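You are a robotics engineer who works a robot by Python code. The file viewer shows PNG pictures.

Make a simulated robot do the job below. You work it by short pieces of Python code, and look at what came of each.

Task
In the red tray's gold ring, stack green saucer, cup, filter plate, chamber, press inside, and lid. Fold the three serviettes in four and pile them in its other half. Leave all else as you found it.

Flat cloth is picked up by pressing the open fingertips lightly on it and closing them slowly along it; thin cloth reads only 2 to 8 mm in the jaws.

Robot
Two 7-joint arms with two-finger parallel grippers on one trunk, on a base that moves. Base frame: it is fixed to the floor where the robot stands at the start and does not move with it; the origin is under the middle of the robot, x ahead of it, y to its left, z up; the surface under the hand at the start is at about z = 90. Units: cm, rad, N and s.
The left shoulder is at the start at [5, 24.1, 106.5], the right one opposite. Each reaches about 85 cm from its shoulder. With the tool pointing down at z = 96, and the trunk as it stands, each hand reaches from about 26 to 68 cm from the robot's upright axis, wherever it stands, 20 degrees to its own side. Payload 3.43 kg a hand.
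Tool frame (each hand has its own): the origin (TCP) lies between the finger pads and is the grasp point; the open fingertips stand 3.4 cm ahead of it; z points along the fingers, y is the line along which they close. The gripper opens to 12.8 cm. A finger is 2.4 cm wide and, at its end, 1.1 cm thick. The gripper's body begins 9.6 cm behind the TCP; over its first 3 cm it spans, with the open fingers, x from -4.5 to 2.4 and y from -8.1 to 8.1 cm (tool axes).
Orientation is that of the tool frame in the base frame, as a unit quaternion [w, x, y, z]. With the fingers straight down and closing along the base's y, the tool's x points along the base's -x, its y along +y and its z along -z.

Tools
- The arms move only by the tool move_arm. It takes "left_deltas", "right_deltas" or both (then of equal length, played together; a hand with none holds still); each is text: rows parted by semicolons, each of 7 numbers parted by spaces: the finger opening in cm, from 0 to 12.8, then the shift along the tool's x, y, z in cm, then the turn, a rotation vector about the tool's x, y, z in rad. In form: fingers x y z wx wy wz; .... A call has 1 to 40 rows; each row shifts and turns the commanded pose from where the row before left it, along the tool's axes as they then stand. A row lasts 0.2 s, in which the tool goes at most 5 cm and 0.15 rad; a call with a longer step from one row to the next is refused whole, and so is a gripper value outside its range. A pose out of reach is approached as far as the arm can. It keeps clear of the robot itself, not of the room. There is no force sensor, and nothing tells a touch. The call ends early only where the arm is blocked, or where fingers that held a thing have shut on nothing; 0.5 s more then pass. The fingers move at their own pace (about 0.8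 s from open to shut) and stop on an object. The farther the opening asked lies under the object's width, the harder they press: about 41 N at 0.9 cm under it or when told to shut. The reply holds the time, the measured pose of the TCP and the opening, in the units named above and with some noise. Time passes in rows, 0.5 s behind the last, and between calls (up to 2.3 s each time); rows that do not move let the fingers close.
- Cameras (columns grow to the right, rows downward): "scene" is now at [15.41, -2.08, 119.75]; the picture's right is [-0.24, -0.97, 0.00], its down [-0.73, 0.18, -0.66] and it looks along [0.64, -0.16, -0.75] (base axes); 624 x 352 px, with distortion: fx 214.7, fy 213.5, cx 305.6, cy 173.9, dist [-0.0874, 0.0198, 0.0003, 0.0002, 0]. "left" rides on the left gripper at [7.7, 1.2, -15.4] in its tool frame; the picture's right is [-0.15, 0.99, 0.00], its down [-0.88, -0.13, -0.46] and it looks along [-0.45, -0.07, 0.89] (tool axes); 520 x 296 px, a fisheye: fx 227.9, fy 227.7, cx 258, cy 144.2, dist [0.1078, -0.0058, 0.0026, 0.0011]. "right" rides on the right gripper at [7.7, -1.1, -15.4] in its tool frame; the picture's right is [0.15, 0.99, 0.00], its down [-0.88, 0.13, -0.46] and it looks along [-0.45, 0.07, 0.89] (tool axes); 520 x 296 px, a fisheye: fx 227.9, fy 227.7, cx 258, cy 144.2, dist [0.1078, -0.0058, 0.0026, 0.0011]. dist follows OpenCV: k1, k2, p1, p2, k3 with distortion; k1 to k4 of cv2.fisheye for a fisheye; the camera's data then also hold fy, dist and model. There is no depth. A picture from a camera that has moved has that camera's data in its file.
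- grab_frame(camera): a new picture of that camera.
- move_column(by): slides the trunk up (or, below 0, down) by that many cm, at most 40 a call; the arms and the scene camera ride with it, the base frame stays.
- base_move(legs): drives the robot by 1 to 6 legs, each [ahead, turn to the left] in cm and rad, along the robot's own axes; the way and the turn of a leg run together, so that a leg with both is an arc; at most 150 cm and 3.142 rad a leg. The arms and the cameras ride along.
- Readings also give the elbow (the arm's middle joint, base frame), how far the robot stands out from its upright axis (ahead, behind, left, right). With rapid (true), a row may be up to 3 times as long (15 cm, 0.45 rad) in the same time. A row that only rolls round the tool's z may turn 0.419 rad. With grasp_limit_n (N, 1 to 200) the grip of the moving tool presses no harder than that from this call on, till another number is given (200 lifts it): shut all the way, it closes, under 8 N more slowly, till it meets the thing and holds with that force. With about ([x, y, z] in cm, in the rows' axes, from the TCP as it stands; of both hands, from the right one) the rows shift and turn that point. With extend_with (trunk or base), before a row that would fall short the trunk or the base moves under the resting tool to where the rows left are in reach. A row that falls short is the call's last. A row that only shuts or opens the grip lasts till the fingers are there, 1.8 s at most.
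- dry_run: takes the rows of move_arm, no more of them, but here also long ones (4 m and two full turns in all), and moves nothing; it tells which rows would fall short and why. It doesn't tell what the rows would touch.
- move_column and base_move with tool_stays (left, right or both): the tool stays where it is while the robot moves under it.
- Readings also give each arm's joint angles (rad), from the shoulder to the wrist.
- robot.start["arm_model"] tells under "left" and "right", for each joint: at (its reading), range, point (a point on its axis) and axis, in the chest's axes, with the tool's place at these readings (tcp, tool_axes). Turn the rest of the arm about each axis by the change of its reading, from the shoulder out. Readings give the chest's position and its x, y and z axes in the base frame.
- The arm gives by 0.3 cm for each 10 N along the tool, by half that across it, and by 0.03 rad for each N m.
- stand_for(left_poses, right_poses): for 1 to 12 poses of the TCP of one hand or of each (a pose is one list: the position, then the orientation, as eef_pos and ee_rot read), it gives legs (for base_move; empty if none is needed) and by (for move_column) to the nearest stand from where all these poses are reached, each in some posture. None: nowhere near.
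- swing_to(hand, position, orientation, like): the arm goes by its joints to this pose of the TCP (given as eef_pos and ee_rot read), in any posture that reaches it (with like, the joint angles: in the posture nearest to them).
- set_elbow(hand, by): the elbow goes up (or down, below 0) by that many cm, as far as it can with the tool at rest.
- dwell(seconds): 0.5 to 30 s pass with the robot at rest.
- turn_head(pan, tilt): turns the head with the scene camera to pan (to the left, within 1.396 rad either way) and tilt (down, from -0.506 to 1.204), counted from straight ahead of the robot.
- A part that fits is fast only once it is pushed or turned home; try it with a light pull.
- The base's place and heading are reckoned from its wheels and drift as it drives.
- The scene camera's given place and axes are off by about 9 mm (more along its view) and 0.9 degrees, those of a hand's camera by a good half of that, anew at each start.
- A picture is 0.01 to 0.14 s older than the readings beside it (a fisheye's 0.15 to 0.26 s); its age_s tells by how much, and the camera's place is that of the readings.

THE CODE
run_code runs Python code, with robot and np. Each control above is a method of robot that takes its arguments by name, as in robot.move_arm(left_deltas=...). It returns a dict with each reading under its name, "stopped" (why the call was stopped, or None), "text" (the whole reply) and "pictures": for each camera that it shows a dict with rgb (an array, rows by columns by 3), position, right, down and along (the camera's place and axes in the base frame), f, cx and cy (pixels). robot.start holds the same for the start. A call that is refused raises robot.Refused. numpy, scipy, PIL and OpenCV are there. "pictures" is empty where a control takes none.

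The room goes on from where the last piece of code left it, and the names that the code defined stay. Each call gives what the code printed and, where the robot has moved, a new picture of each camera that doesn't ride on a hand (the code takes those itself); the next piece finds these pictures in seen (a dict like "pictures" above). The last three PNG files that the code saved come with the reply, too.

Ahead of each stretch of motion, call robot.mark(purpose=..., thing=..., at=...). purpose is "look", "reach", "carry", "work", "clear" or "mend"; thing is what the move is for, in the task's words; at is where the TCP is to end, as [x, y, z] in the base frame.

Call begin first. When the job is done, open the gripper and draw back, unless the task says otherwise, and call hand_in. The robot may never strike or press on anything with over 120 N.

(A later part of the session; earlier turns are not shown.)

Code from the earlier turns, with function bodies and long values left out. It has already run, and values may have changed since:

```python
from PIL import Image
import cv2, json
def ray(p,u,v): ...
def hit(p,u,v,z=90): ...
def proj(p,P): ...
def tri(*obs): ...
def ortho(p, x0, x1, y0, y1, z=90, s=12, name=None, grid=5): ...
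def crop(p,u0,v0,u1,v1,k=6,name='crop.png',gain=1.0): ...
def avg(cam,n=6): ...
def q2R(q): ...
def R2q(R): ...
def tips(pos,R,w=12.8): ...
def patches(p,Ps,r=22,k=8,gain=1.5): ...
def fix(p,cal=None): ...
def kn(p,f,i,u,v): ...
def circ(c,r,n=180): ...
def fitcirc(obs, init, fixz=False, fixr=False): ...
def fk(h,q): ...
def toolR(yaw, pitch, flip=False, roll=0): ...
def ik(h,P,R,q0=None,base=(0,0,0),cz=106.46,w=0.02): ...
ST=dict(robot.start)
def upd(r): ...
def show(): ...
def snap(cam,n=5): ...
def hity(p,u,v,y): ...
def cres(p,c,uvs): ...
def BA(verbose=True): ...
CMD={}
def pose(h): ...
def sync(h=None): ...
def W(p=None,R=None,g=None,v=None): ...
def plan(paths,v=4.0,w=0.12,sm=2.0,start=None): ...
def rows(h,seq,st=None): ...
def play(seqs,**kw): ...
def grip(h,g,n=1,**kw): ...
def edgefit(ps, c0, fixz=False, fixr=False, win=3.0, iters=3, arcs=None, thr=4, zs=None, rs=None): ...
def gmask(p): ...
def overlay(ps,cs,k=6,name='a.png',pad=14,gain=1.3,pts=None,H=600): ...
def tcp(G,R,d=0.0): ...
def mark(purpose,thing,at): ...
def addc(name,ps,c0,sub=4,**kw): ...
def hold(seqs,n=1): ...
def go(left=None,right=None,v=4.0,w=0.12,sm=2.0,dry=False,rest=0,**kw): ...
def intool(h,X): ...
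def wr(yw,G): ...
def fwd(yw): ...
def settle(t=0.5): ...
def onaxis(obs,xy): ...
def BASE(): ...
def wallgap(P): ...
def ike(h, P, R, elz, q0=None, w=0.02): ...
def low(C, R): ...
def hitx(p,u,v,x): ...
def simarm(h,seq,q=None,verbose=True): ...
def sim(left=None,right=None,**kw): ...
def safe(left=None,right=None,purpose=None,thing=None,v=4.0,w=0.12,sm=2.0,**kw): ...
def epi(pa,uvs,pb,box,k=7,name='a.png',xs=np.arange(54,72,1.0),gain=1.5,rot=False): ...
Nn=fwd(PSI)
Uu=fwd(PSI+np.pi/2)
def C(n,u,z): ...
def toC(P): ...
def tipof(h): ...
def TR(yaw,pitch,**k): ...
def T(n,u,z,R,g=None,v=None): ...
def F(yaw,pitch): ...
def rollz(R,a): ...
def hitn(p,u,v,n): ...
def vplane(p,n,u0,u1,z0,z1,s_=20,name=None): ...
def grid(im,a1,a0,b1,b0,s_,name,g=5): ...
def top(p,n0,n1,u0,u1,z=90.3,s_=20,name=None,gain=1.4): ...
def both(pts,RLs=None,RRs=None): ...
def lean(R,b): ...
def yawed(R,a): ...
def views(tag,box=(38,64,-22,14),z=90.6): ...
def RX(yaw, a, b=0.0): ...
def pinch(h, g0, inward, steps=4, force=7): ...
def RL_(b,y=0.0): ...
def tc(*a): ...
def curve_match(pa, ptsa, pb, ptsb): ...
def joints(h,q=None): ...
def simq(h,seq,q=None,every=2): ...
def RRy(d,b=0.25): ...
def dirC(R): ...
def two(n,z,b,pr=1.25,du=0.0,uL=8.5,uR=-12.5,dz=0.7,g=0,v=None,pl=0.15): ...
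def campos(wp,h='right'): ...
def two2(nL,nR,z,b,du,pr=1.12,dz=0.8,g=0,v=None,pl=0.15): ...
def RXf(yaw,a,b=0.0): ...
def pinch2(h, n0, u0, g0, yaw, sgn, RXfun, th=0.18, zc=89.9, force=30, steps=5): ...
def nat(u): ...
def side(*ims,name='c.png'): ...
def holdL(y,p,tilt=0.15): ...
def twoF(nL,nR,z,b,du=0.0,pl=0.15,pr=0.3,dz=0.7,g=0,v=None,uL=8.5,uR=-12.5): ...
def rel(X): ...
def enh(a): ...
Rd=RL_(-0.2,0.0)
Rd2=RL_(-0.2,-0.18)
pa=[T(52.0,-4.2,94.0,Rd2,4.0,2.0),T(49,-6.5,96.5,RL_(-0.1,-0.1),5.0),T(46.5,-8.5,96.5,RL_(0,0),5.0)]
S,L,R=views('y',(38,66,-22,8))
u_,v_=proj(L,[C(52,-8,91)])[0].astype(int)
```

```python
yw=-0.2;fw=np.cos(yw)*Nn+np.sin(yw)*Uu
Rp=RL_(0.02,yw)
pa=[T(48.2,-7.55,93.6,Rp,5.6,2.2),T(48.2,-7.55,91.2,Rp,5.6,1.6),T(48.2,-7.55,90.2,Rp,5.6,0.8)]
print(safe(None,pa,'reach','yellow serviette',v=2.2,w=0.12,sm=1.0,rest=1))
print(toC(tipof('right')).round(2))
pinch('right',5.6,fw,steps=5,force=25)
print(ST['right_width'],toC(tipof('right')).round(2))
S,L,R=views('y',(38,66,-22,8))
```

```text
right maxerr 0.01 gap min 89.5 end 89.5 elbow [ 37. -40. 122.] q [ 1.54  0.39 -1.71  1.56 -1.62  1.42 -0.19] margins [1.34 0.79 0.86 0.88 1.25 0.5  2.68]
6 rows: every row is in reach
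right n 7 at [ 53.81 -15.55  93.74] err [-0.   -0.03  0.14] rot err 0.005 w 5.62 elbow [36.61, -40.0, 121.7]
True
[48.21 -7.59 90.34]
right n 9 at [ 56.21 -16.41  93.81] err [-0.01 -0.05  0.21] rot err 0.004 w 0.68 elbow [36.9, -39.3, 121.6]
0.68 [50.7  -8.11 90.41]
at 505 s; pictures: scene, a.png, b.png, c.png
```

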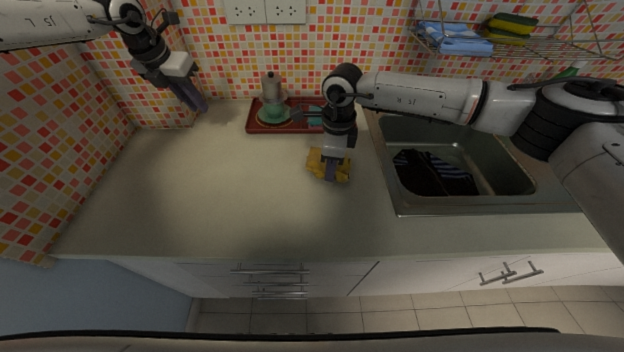

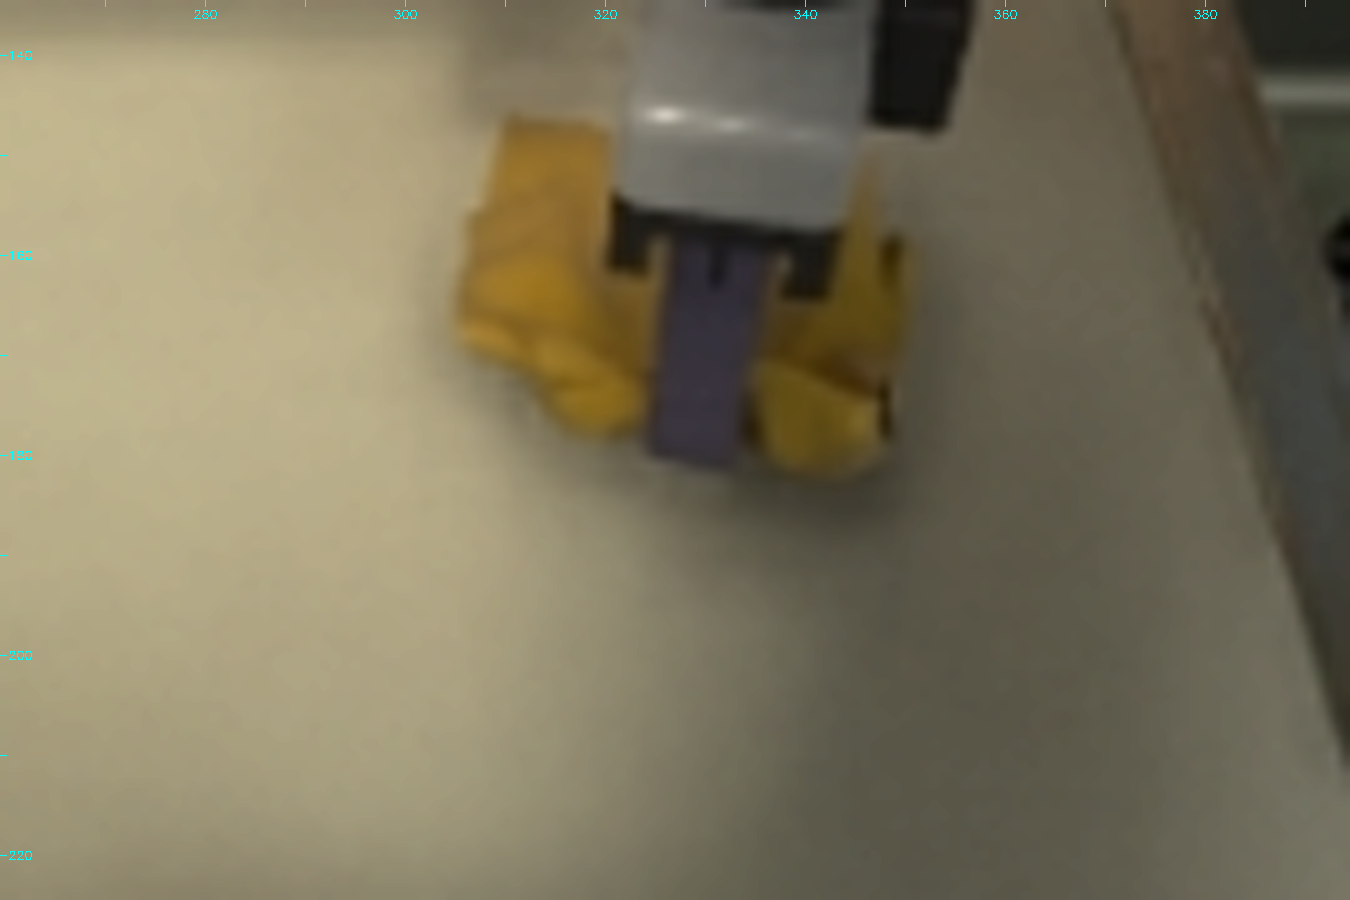

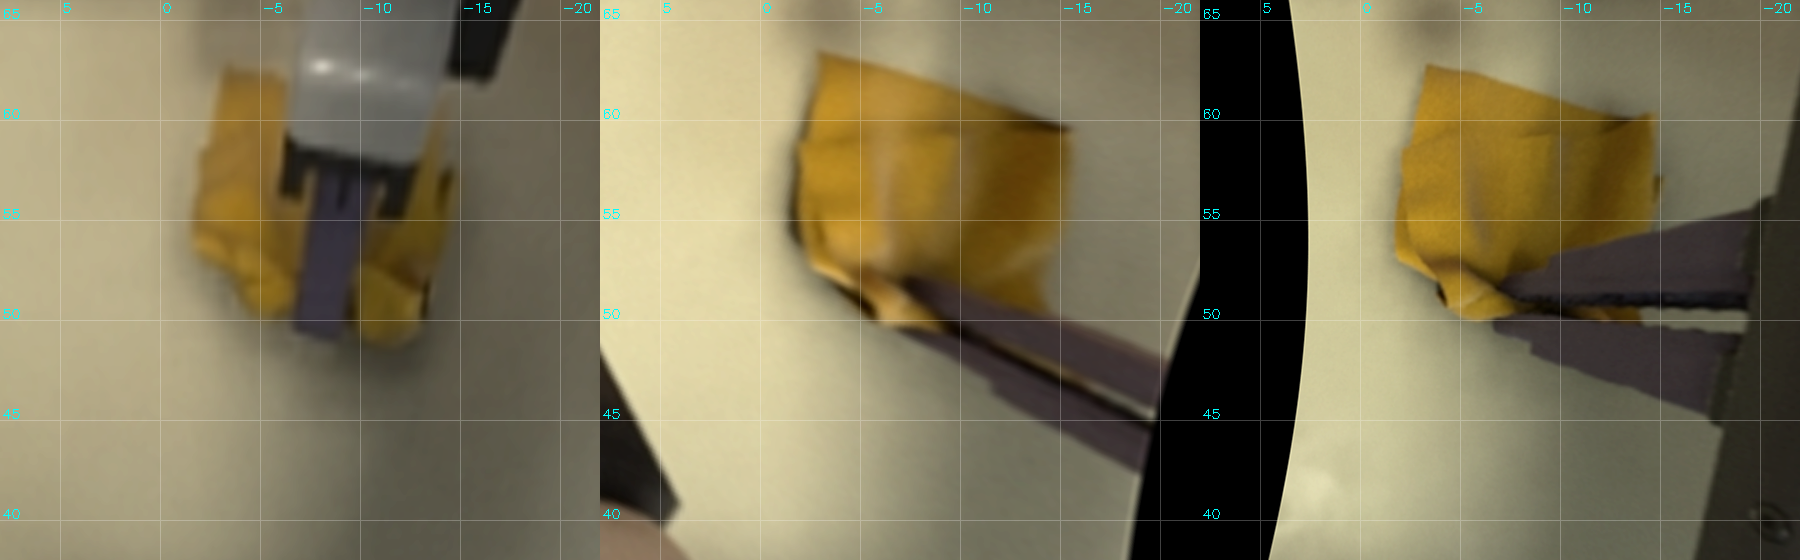

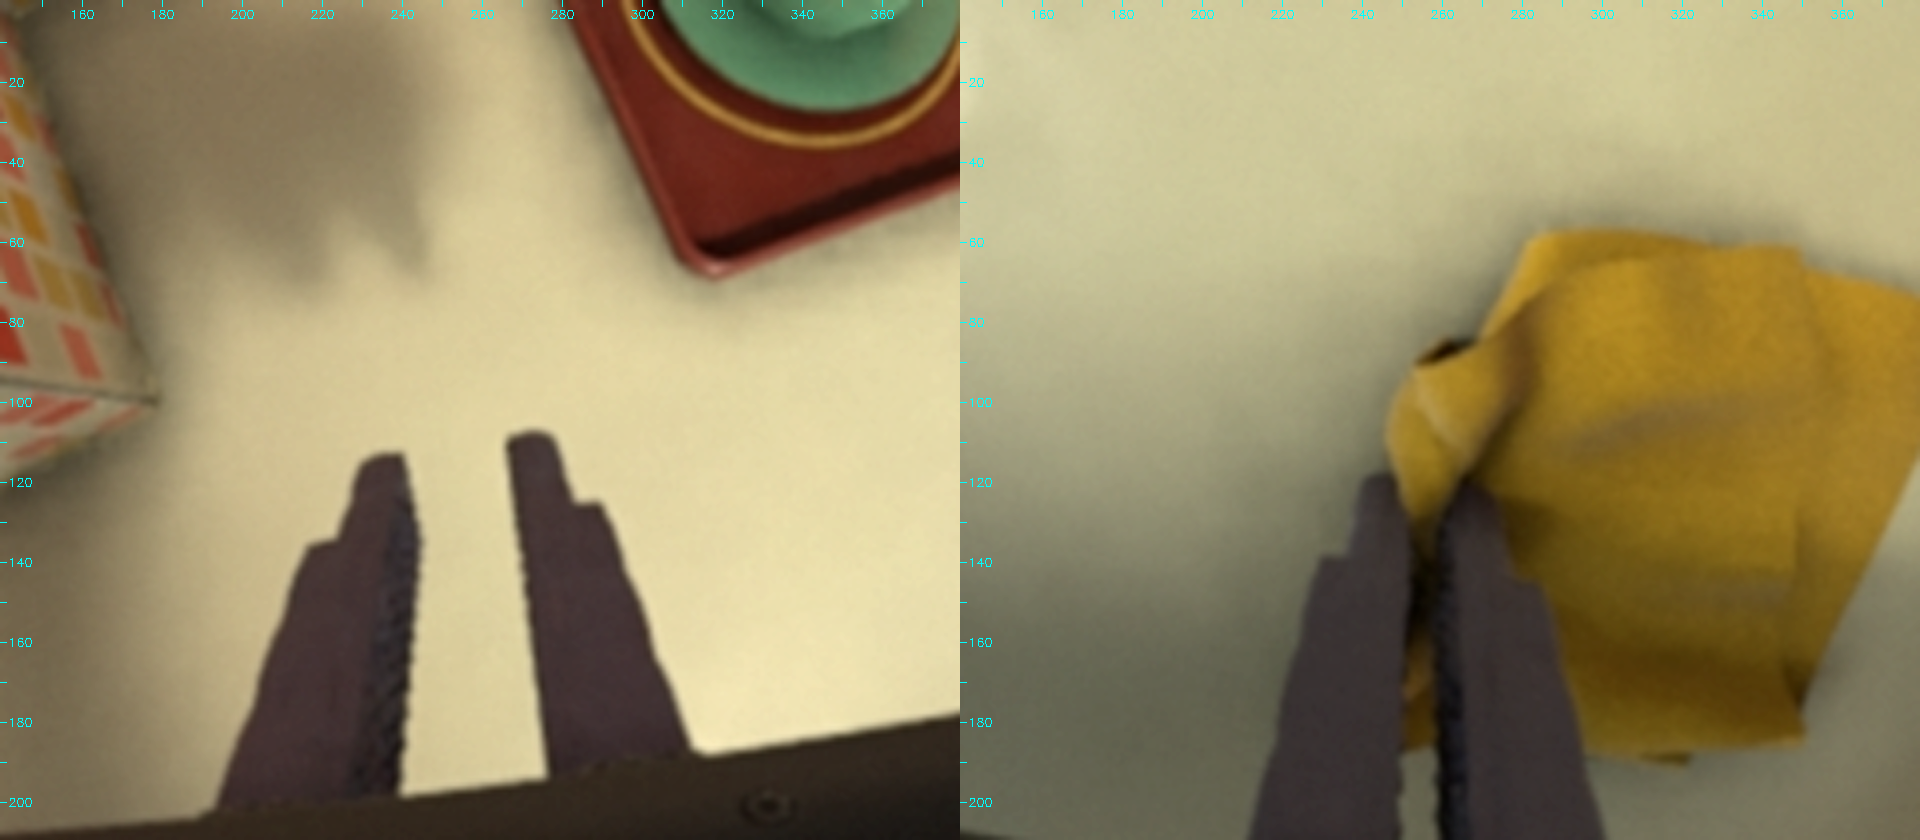

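```python
pa=[T(52.5,-8.5,96,RL_(0.02,-0.15),0),T(55,-9.0,105.5,RL_(0.12,0),0)]
print(safe(None,pa,'carry','yellow serviette',v=2.6,w=0.12,sm=2.0,rest=3))
S,L,R=snap('scene',10),snap('left',10),snap('right',10)
u_,v_=proj(S,[C(55,-9,100)])[0].astype(int)
Image.fromarray(enh(crop(S,u_-45,v_-35,u_+45,v_+35,14,None,1.5))).save('a.png')
u_,v_=proj(L,[C(55,-9,99)])[0].astype(int);print(u_,v_)
crop(L,min(u_-70,430),v_-55,520,v_+55,9,'b.png',1.5)
crop(R,190,20,330,190,6,'c.png',1.6)
```

```text
right maxerr 0.00 gap min 88.5 end 88.5 elbow [ 37. -39. 129.] q [ 1.77  0.36 -1.57  1.35 -1.5   1.61 -0.57] margins [1.2  0.76 0.88 1.07 1.26 0.39 2.43]
9 rows: every row is in reach
right n 12 at [ 60.05 -17.79 108.95] err [0.03 0.04 0.07] rot err 0.005 w 0.34 elbow [36.6, -38.9, 128.7]
True
518 99
at 508 s; pictures: scene, a.png, b.png, c.png
```

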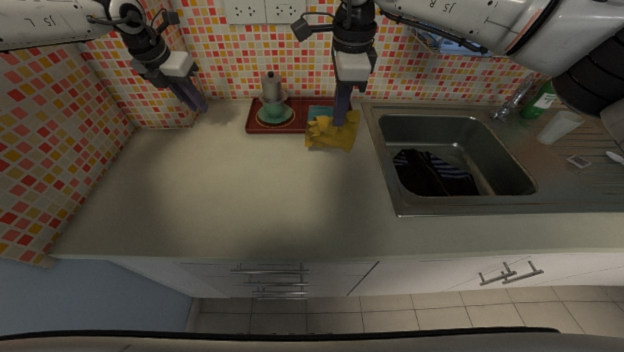

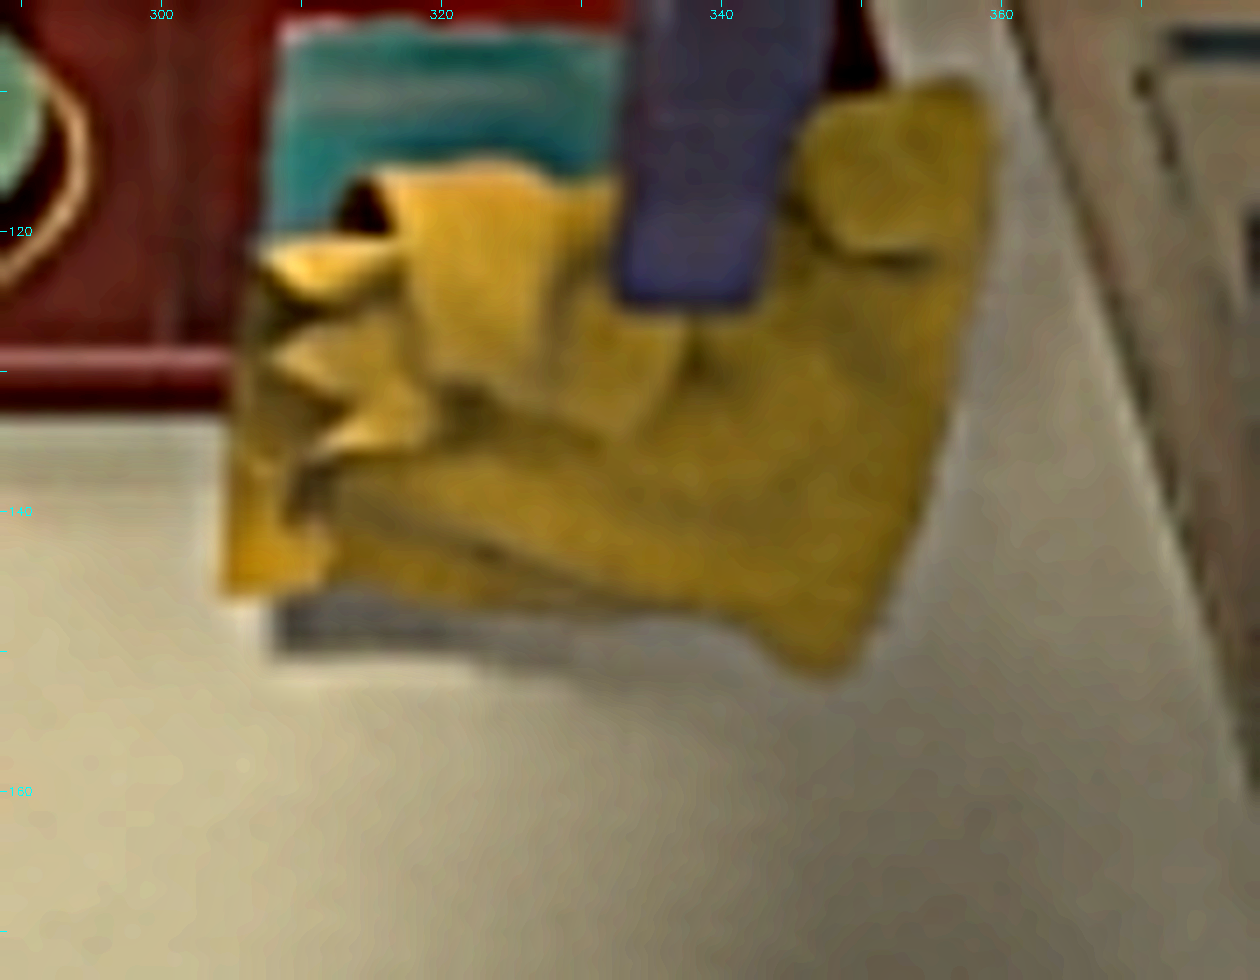

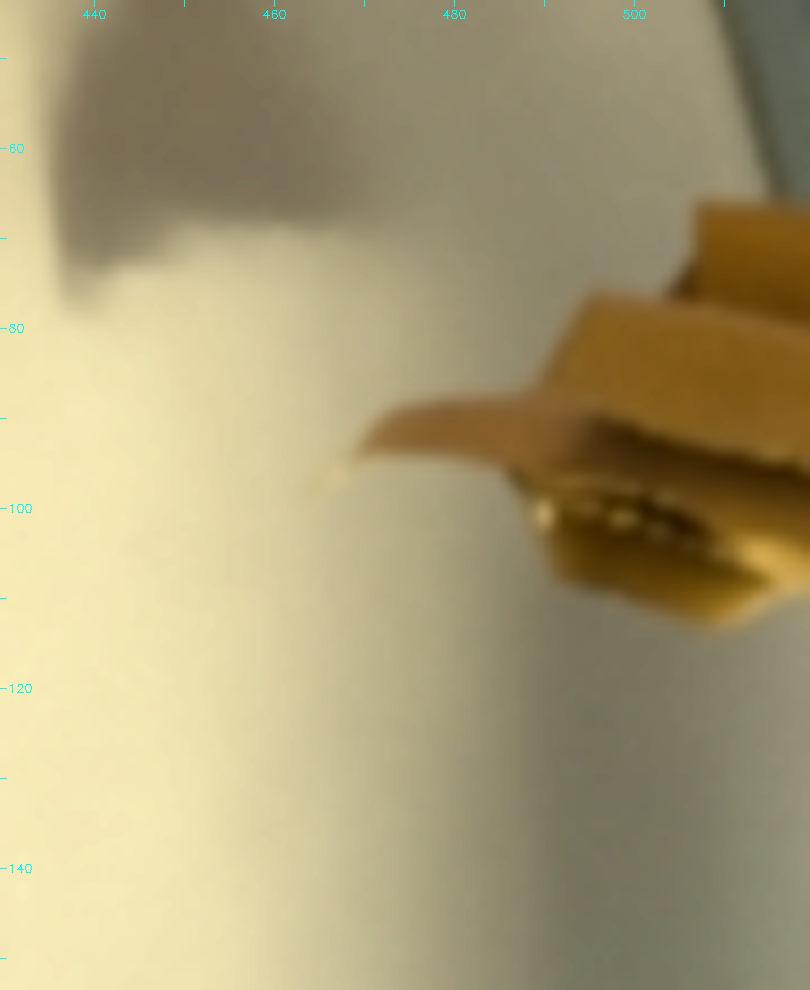

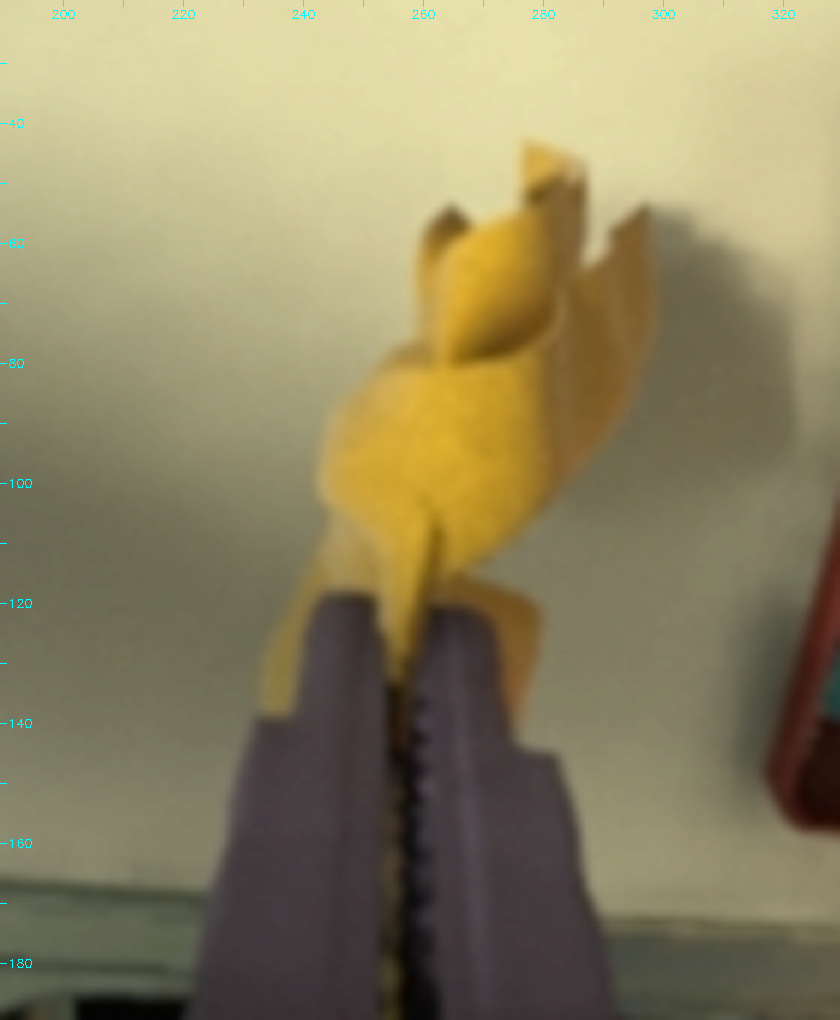

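```python
for nm,obs in [('corner',((S,304.5,146),(L,463.5,99))),('corner R277',((S,304.5,146),(R,277,43))),('corner R298',((S,304.5,146),(R,298,53))),('all298',((S,304.5,146),(L,463.5,99),(R,298,53))),('Tright',((S,305.5,136.5),(R,298,53))),('Tright2',((S,305.5,136.5),(R,277,43))),('Bfold',((S,307,122),(R,277,53))),('c1',((S,308,129),(R,265,53))),('c2',((S,311,135.5),(R,265,53))),('c3',((S,311,135.5),(L,490,101)))]:
    X,res=tri(*obs);print(nm,toC(X).round(1),res,proj(L,[X]).round(0),proj(R,[X]).round(0))
Image.fromarray(enh(crop(L,450,55,520,125,14,None,1.4))).save('b.png')
```

```text
corner [57.7 -1.4 95.3] [0.02, 0.02] [[464.  99.]] [[278.  43.]]
corner R277 [57.6 -1.4 95.4] [0.02, 0.02] [[464. 100.]] [[277.  43.]]
corner R298 [61.6 -1.9 91.7] [0.47, 0.47] [[442.  76.]] [[298.  50.]]
all298 [58.8 -1.7 95.3] [0.76, 1.1, 1.72] [[463.  91.]] [[286.  46.]]
Tright [60.  -1.9 96.8] [0.22, 0.22] [[469.  82.]] [[298.  51.]]
Tright2 [56.7 -1.5 99.6] [0.15, 0.15] [[489. 105.]] [[277.  44.]]
Bfold [ 55.8  -2.  104.9] [0.03, 0.03] [[529. 111.]] [[277.  53.]]
c1 [ 55.   -2.2 103.4] [0.03, 0.03] [[520. 116.]] [[265.  53.]]
c2 [ 55.4  -2.7 101. ] [0.27, 0.27] [[505. 111.]] [[265.  56.]]
c3 [57.1 -2.8 99.2] [0.4, 0.4] [[492.  99.]] [[277.  57.]]
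at 508 s; pictures: b.png
```

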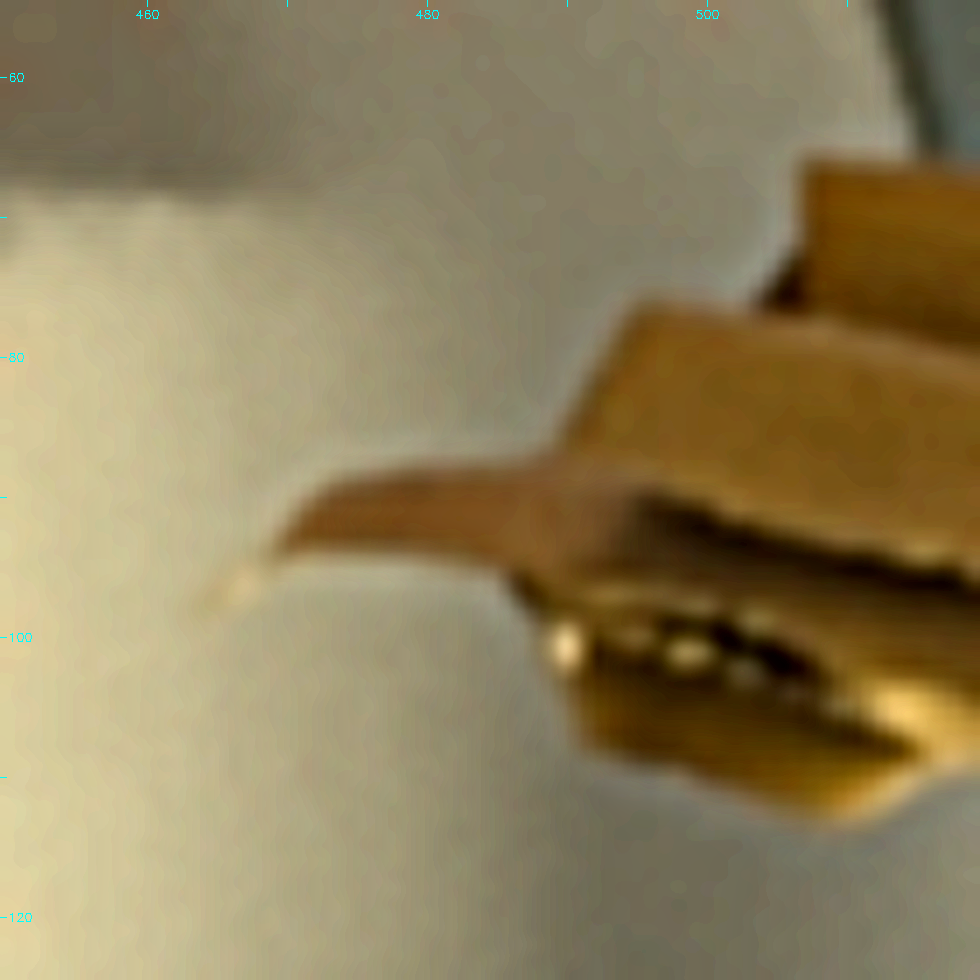

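```python
for nm,obs in [('a',((L,490,88),(R,298,53))),('b',((L,495,90),(R,298,53))),('c',((L,495,76),(R,298,70))),('d',((L,490,88),(R,291,58))),('e',((L,472,89),(S,311,145))),('f',((L,488,88),(S,330,147)))]:
    X,res=tri(*obs);print(nm,toC(X).round(1),res,proj(S,[X]).round(0))
Rl=F(-1.40,1.35);d=dirC(Rl);Gt=np.array([58.1,-3.7,96.3]);pre=Gt-d*7.5;print(pre)
pa=[T(62,17,101,F(-0.9,0.9),2.8),T(*pre,Rl,2.8),T(*Gt,Rl,2.8)]
simq('left',plan({'left':pa})['left'],every=3);print(sim(pa,None));r=go(pa,None,dry=True)
```

```text
a [ 58.9  -1.9 100.1] [0.08, 0.08] [[306. 130.]]
b [ 58.7  -1.9 100.8] [0.11, 0.11] [[306. 128.]]
c [59.7 -3.9 99.6] [0.21, 0.21] [[314. 129.]]
d [58.6 -2.7 99.4] [0.05, 0.05] [[309. 132.]]
e [58.4 -3.4 95.3] [0.23, 0.23] [[312. 144.]]
f [57.5 -8.2 94.8] [0.33, 0.33] [[329. 148.]]
[56.85619316  3.5114474  97.94255015]
0 [ 1.92  0.67 -2.03  1.24 -1.31  1.08  0.23] el [ 29.  42. 131.] clear 37.6 err 0.0
3 [ 1.87  0.84 -1.98  1.48 -1.35  0.83  0.07] el [ 26.  46. 129.] clear 34.4 err 0.0
6 [ 1.72  0.96 -1.88  1.6  -1.24  0.61 -0.3 ] el [ 24.  48. 125.] clear 29.9 err 0.0
9 [ 1.4   0.96 -1.61  1.57 -0.88  0.55 -0.93] el [ 24.  48. 119.] clear 23.9 err 0.0
12 [ 1.07  0.8  -1.32  1.38 -0.57  0.74 -1.48] el [ 25.  45. 112.] clear 16.5 err 0.0
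15 [ 1.02  0.56 -1.29  1.2  -0.55  0.76 -1.62] el [ 29.  39. 109.] clear 12.4 err 0.0
16 [ 1.02  0.53 -1.29  1.18 -0.55  0.75 -1.62] el [ 29.  38. 109.] clear 12.2 err 0.0
left maxerr 0.03 gap min 6.6 end 17.4 elbow [ 41.  32. 109.] q [ 1.02  0.53 -1.29  1.18 -0.55  0.75 -1.62] margins [1.05 0.93 0.53 0.9  1.52 0.93 1.39]
False
17 rows: every row is in reach
at 508 s; pictures: scene
```

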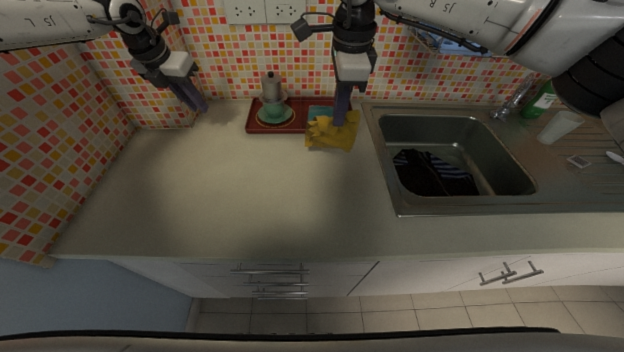

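```python
Rl=F(-1.36,1.33);d=dirC(Rl);Gt=np.array([58.35,-3.8,96.2]);pre=Gt-d*7.0
pa=[T(62,12,100.5,F(-0.75,0.5),3.0),T(58.5,5.5,98.8,F(-1.2,0.95),3.0),T(*pre,Rl,3.0)]
sq=plan({'left':pa},4,0.13,2)['left']
print([round(float(np.linalg.norm(campos({'p':a[0],'R':a[1]},'left')-campos({'p':CMD['right'][0],'R':CMD['right'][1]},'right'))),1) for a in sq])
ok=safe(pa,None,'mend','yellow serviette',v=4,w=0.13,sm=2.0,rest=1);print(ok)
if ok:
    S,L=snap('scene',6),snap('left',6)
    crop(S,270,105,365,170,12,'a.png',1.5);crop(L,180,30,340,170,6,'b.png',1.5)
    print(proj(L,[C(57.7,-1.4,95.3),C(58.4,-3.4,95.3)]).round(1))
```

```text
[28.5, 25.7, 22.0, 18.3, 15.1, 13.3, 12.6, 12.5, 12.7, 13.3, 14.5, 16.2, 18.1, 19.6, 20.1]
left maxerr 0.02 gap min 10.3 end 12.3 elbow [ 38.  38. 110.] q [ 0.98  0.72 -1.22  1.35 -0.6   0.77 -1.55] margins [1.05 1.04 0.53 0.93 1.52 0.92 1.46]
15 rows: every row is in reach
left n 16 at [63.64 -3.06 98.73] err [-0.02  0.05  0.05] rot err 0.007 w 2.96 elbow [38.2, 37.8, 109.6]
True
[[258.6 117.9]
 [255.7 108.5]]
at 512 s; pictures: scene, a.png, b.png
```

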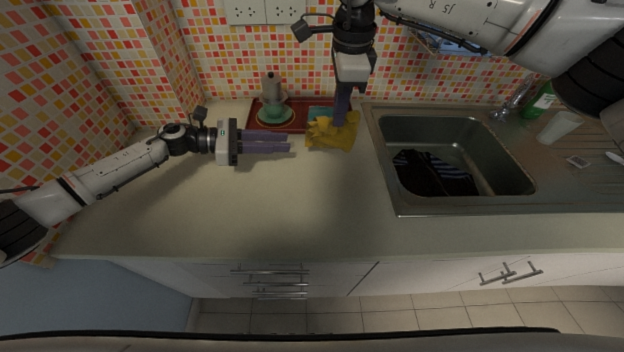

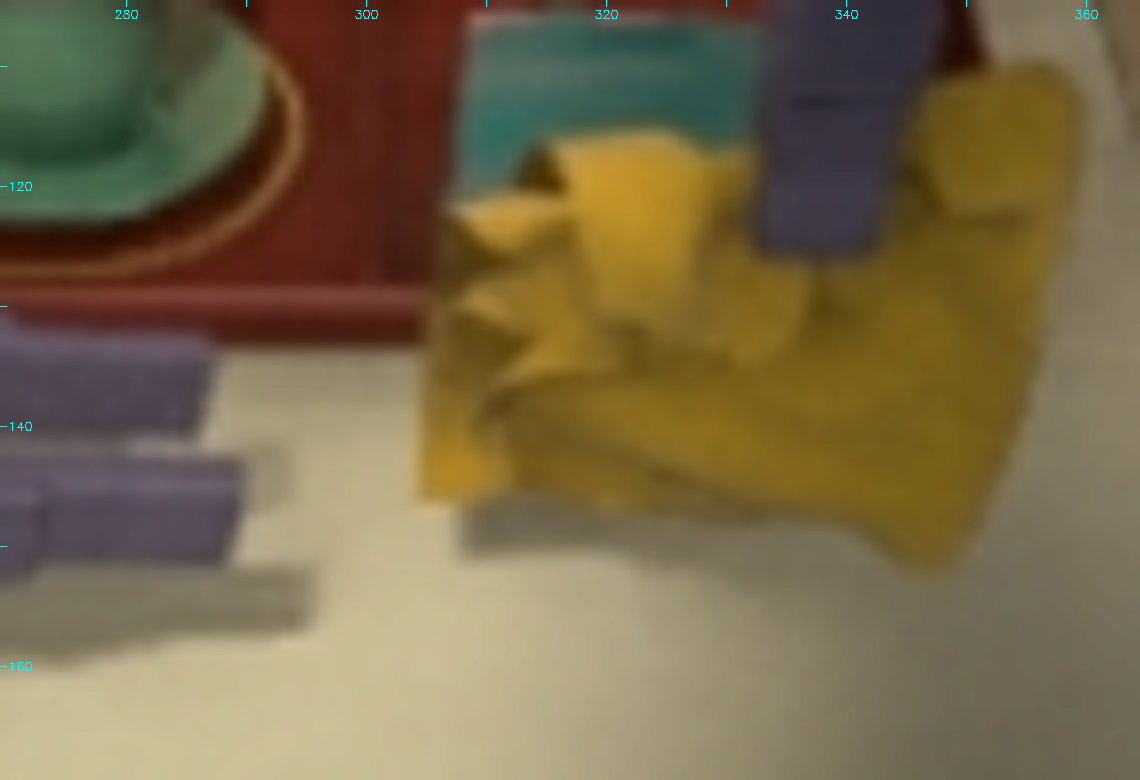

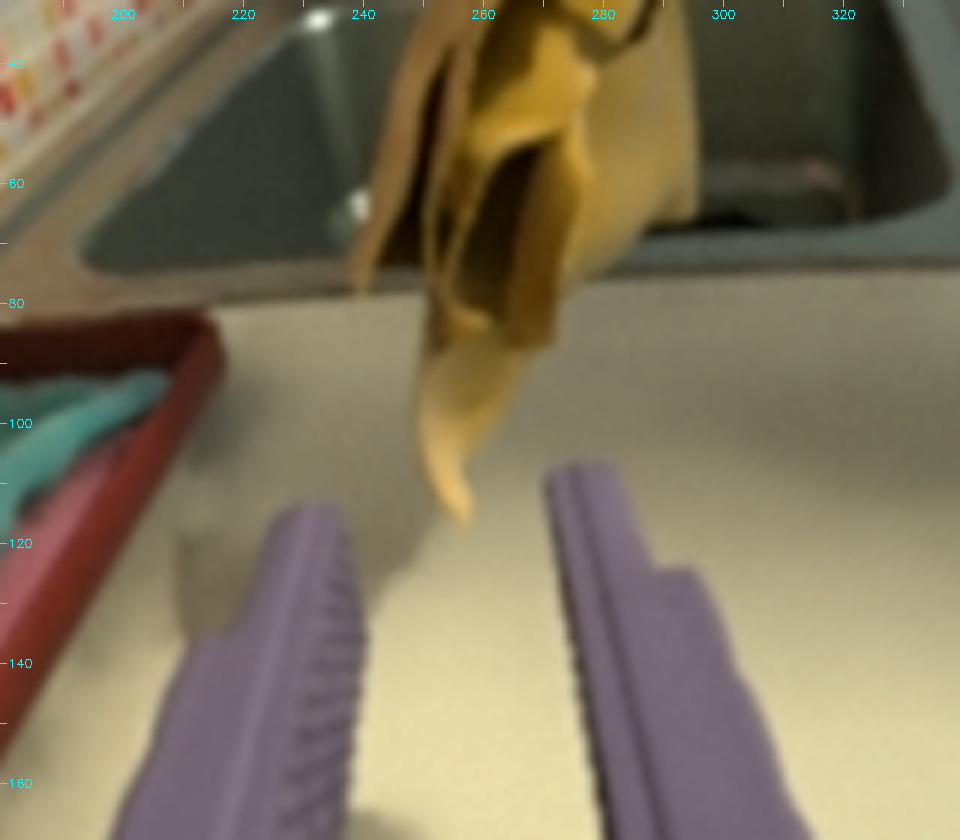

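```python
Gt=np.array([58.3,-3.9,96.1])
mark('mend','yellow serviette',tcp(C(*Gt),Rl))
go(left=[T(*Gt,Rl,2.8,2.2)],sm=1.5,rest=0)
grip('left',0,2,grasp_limit_n=25)
S,L=snap('scene',6),snap('left',6)
crop(S,270,105,365,170,12,'a.png',1.5);crop(L,180,30,340,170,6,'b.png',1.5)
pl_=[T(57.5,-2,101,F(-1.36,1.2),0),T(54,1,114,F(-1.36,0.6),0),T(51,3,126,lean(F(-1.36,0.05),0.15),0)]
pr_=[T(55,-15,109,lean(F(1.55,0.4),0.08),3.4),T(55.3,-19,107.5,F(1.5,0.9),3.4),T(55.5,-19,105.5,F(1.45,1.35),3.4)]
sq=plan({'left':pl_,'right':pr_},4,0.13,2.0)
print([round(float(np.linalg.norm(campos({'p':a[0],'R':a[1]},'left')-campos({'p':b[0],'R':b[1]},'right'))),1) for a,b in zip(sq['left'],sq['right'])])
print(sim(pl_,pr_,v=4,w=0.13,sm=2.0));r=go(pl_,pr_,4,0.13,2.0,dry=True)
```

```text
left n 5 at [ 64.09 -10.03  96.99] err [-0.03 -0.05  0.08] rot err 0.006 w 2.96 elbow [40.3, 32.6, 108.1]
left n 2 at [ 64.1  -10.02  96.99] err [-0.02 -0.04  0.08] rot err 0.006 w 0.19 elbow [40.3, 32.6, 108.1]
[17.4, 19.5, 22.8, 25.5, 26.5, 26.8, 27.7, 29.2, 30.8, 32.2, 33.9, 35.9, 37.4, 38.1]
left maxerr 0.02 gap min 13.3 end 29.1 elbow [ 39.  21. 143.] q [ 2.29  0.14 -1.77  1.05 -1.    1.71 -0.45] margins [0.67 0.54 0.8  0.97 1.86 0.29 1.5 ]
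right maxerr 0.03 gap min 89.7 end 103.5 elbow [ 23. -52. 114.] q [ 1.03  0.94 -1.04  1.17 -0.53  1.29 -1.56] margins [1.21 0.8  1.02 1.09 1.37 0.41 1.44]
True
14 rows: every row is in reach
at 515 s; pictures: scene, a.png, b.png
```

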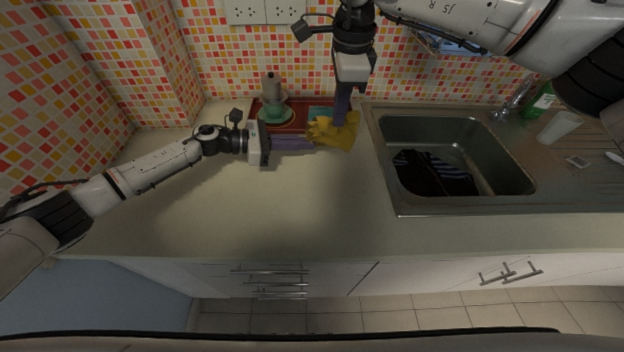

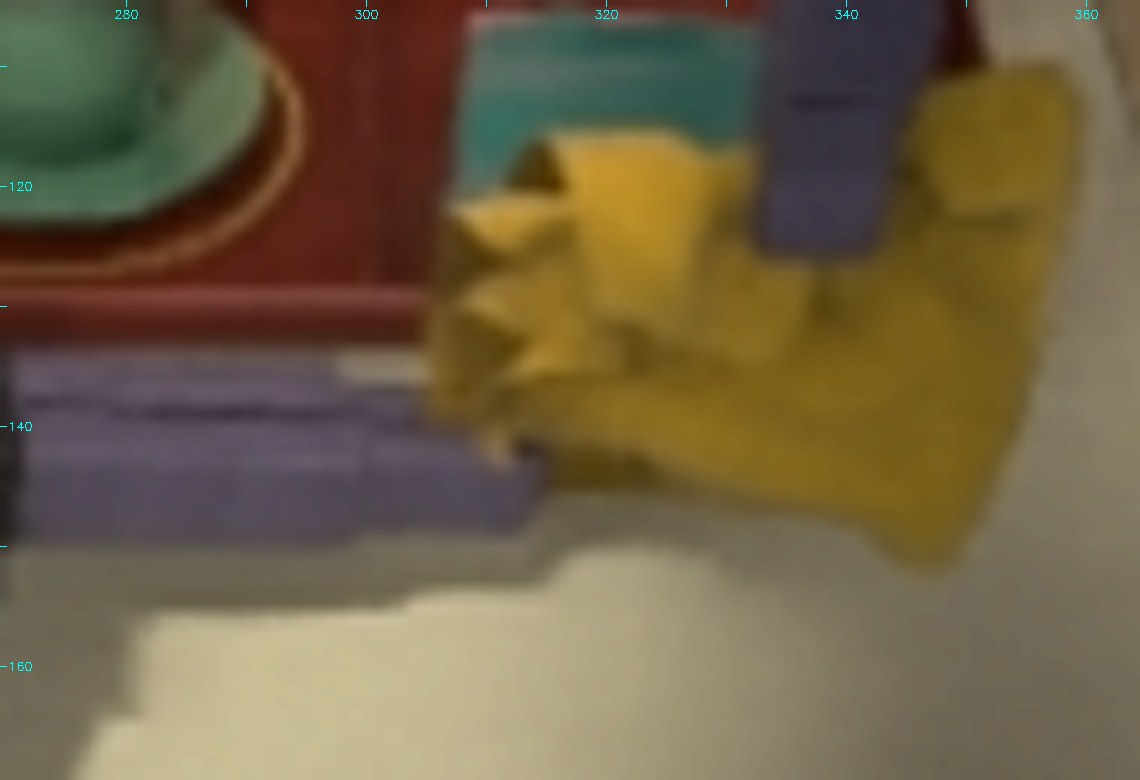

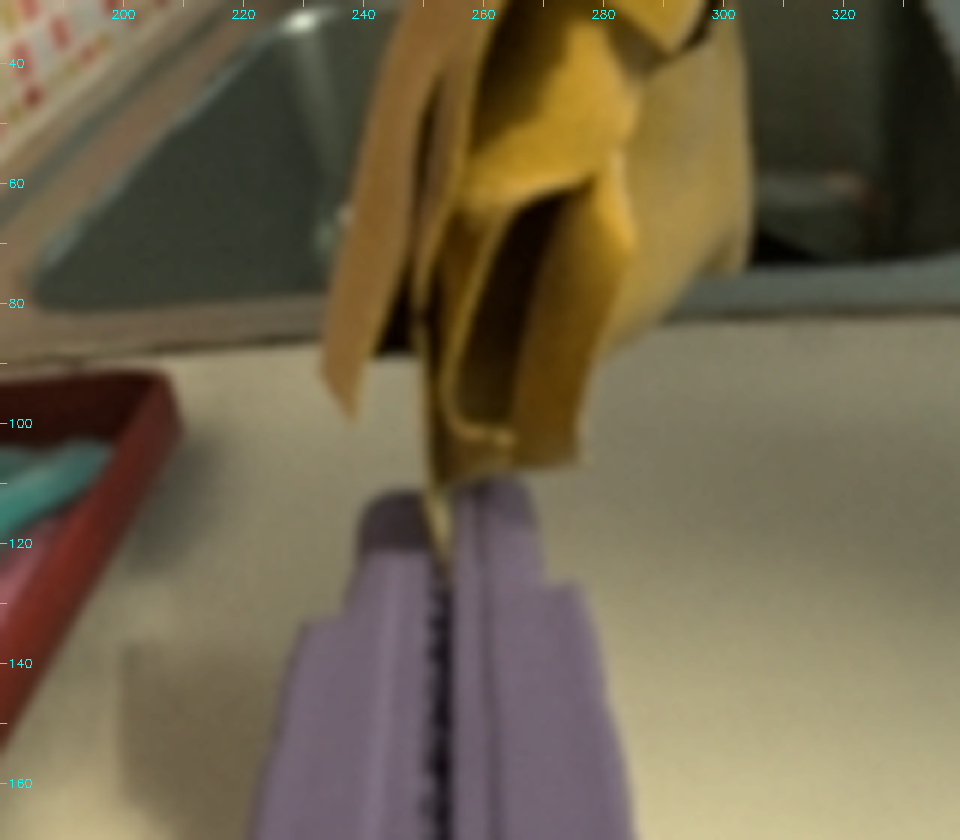

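```python
mark('mend','yellow serviette',pl_[-1]['p'])
grip('right',3.4,2)
go(pl_,pr_,4,0.13,2.0,rest=3)
upd(robot.turn_head(pan=0,tilt=0.6))
S,L,R=snap('scene',6),snap('left',4),snap('right',4)
crop(S,220,90,380,290,6,'a.png',1.4)
side(crop(L,180,10,340,150,6,None,1.3),crop(R,130,0,310,150,6,None,1.5),name='b.png')
```

```text
right n 2 at [ 60.05 -17.78 108.93] err [0.03 0.05 0.05] rot err 0.005 w 3.42 elbow [36.6, -38.9, 128.7]
left n 17 at [ 57.61  -5.14 129.49] err [0.06 0.08 0.14] rot err 0.004 w 0.19 elbow [38.8, 20.7, 143.3]
right n 17 at [ 58.8  -31.07 106.36] err [0.05 0.   0.12] rot err 0.005 w 3.42 elbow [23.1, -52.2, 113.7]
at 523 s; pictures: scene, a.png, b.png
```

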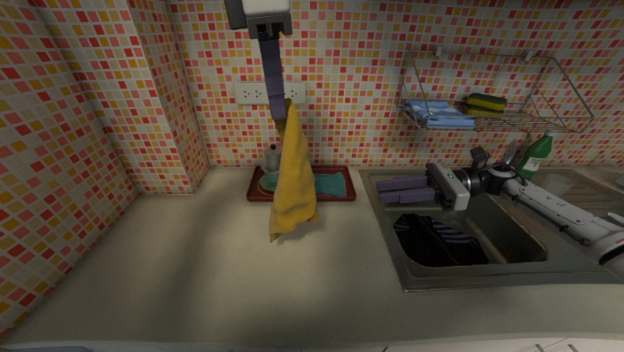

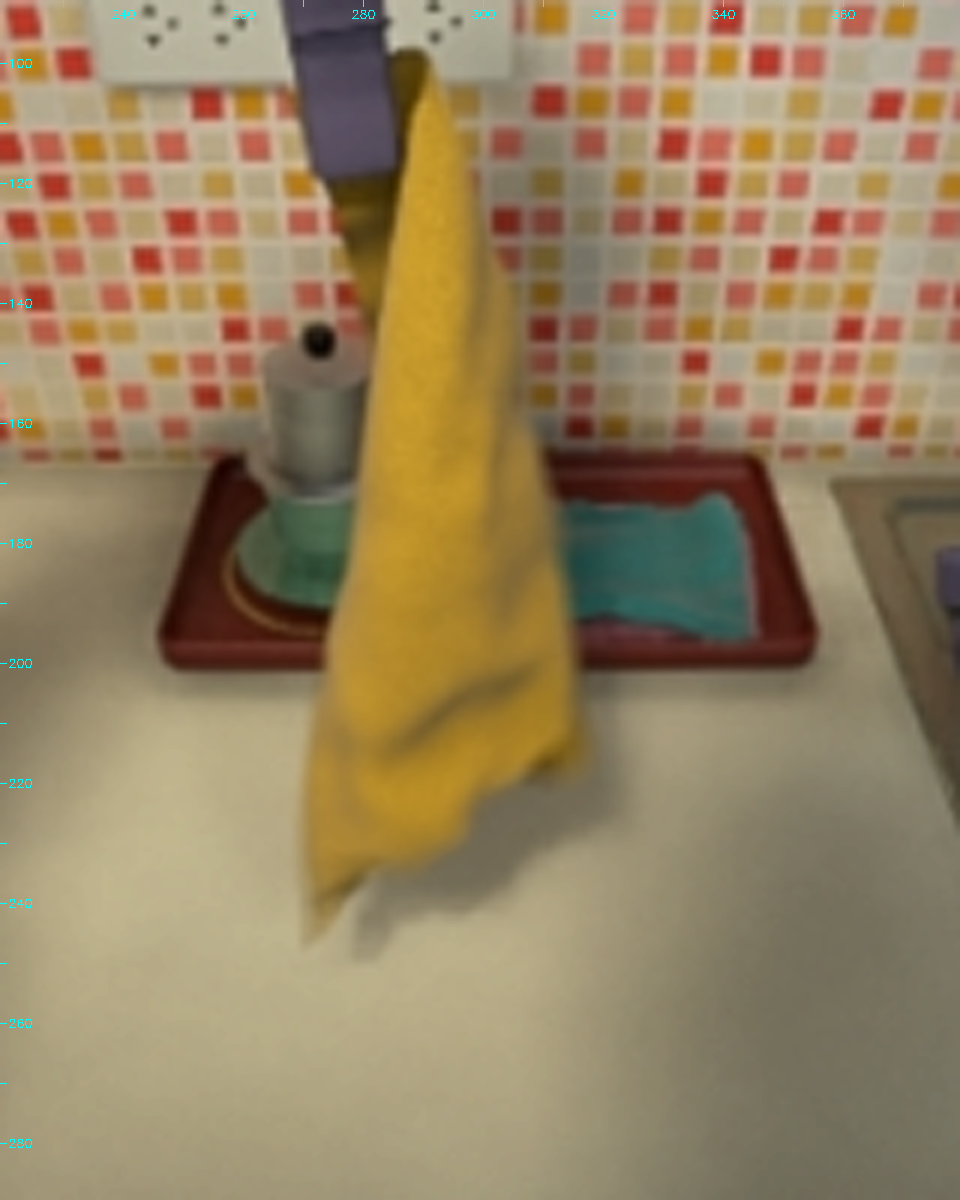

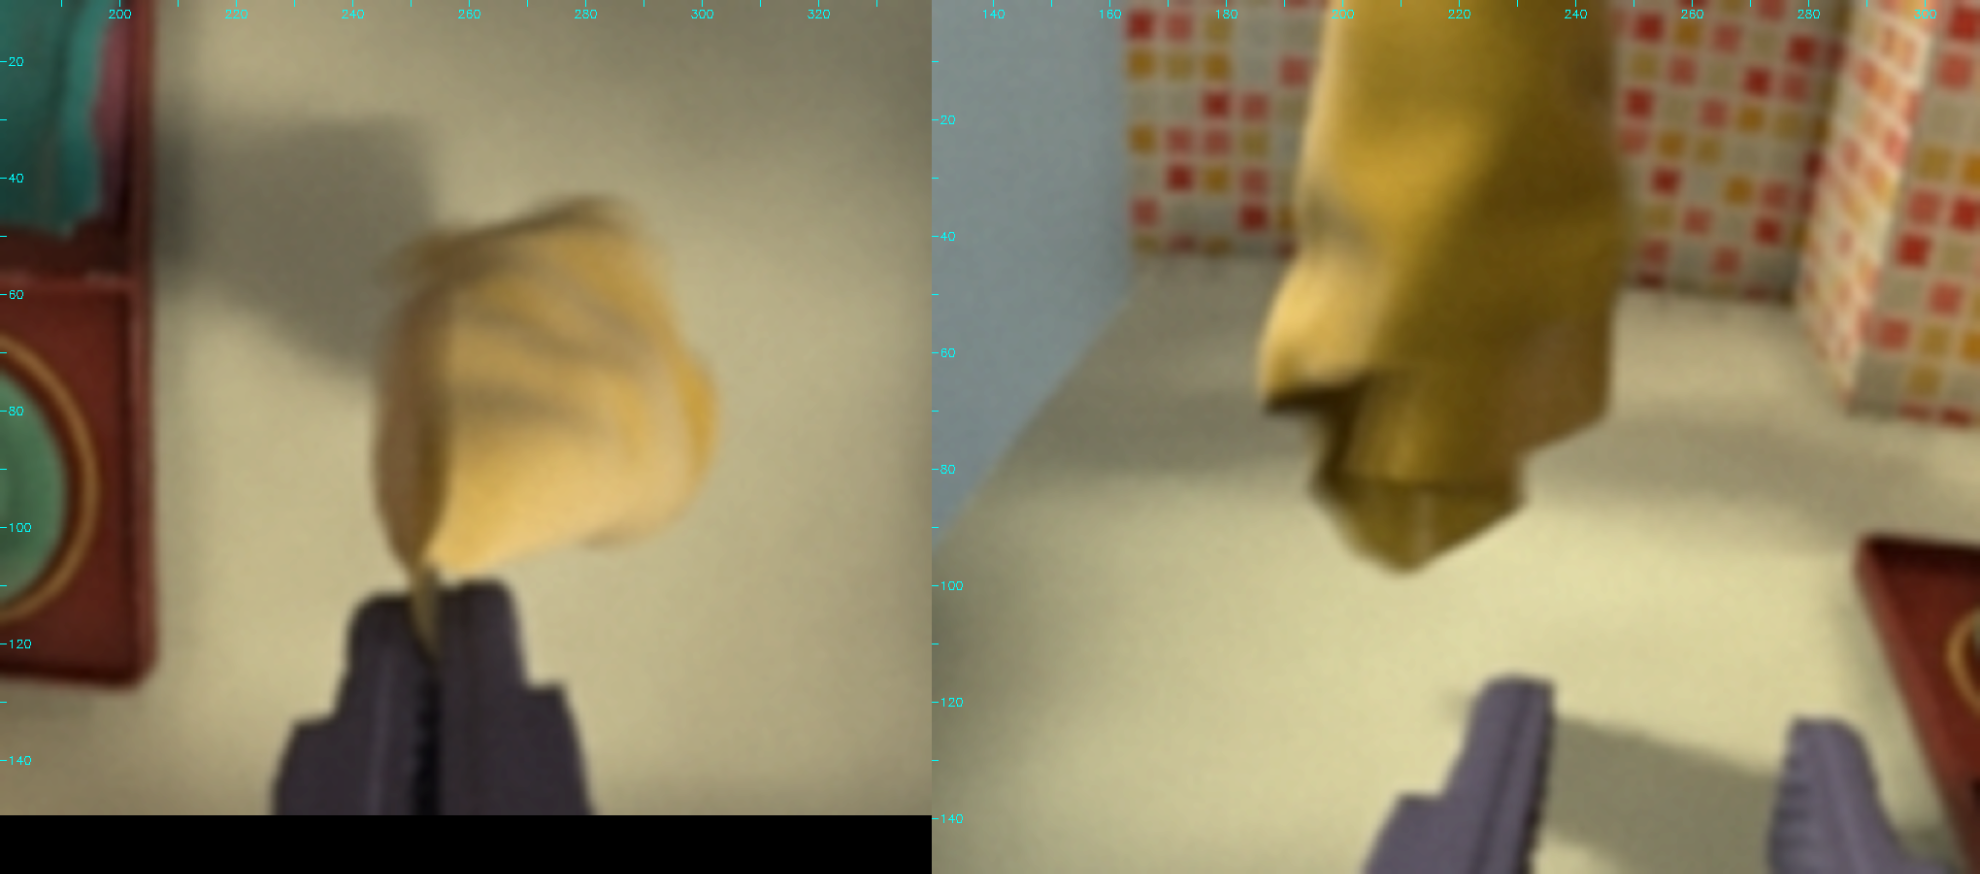

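```python
S,L,R=snap('scene',8),snap('left',6),snap('right',6)
Image.fromarray(enh(crop(S,250,90,335,255,7,None,1.4))).save('a.png')
side(enh(crop(L,220,25,320,130,9,None,1.2)),enh(crop(R,170,0,270,110,9,None,1.5)),name='b.png')
```

```text
at 525 s; pictures: a.png, b.png
```

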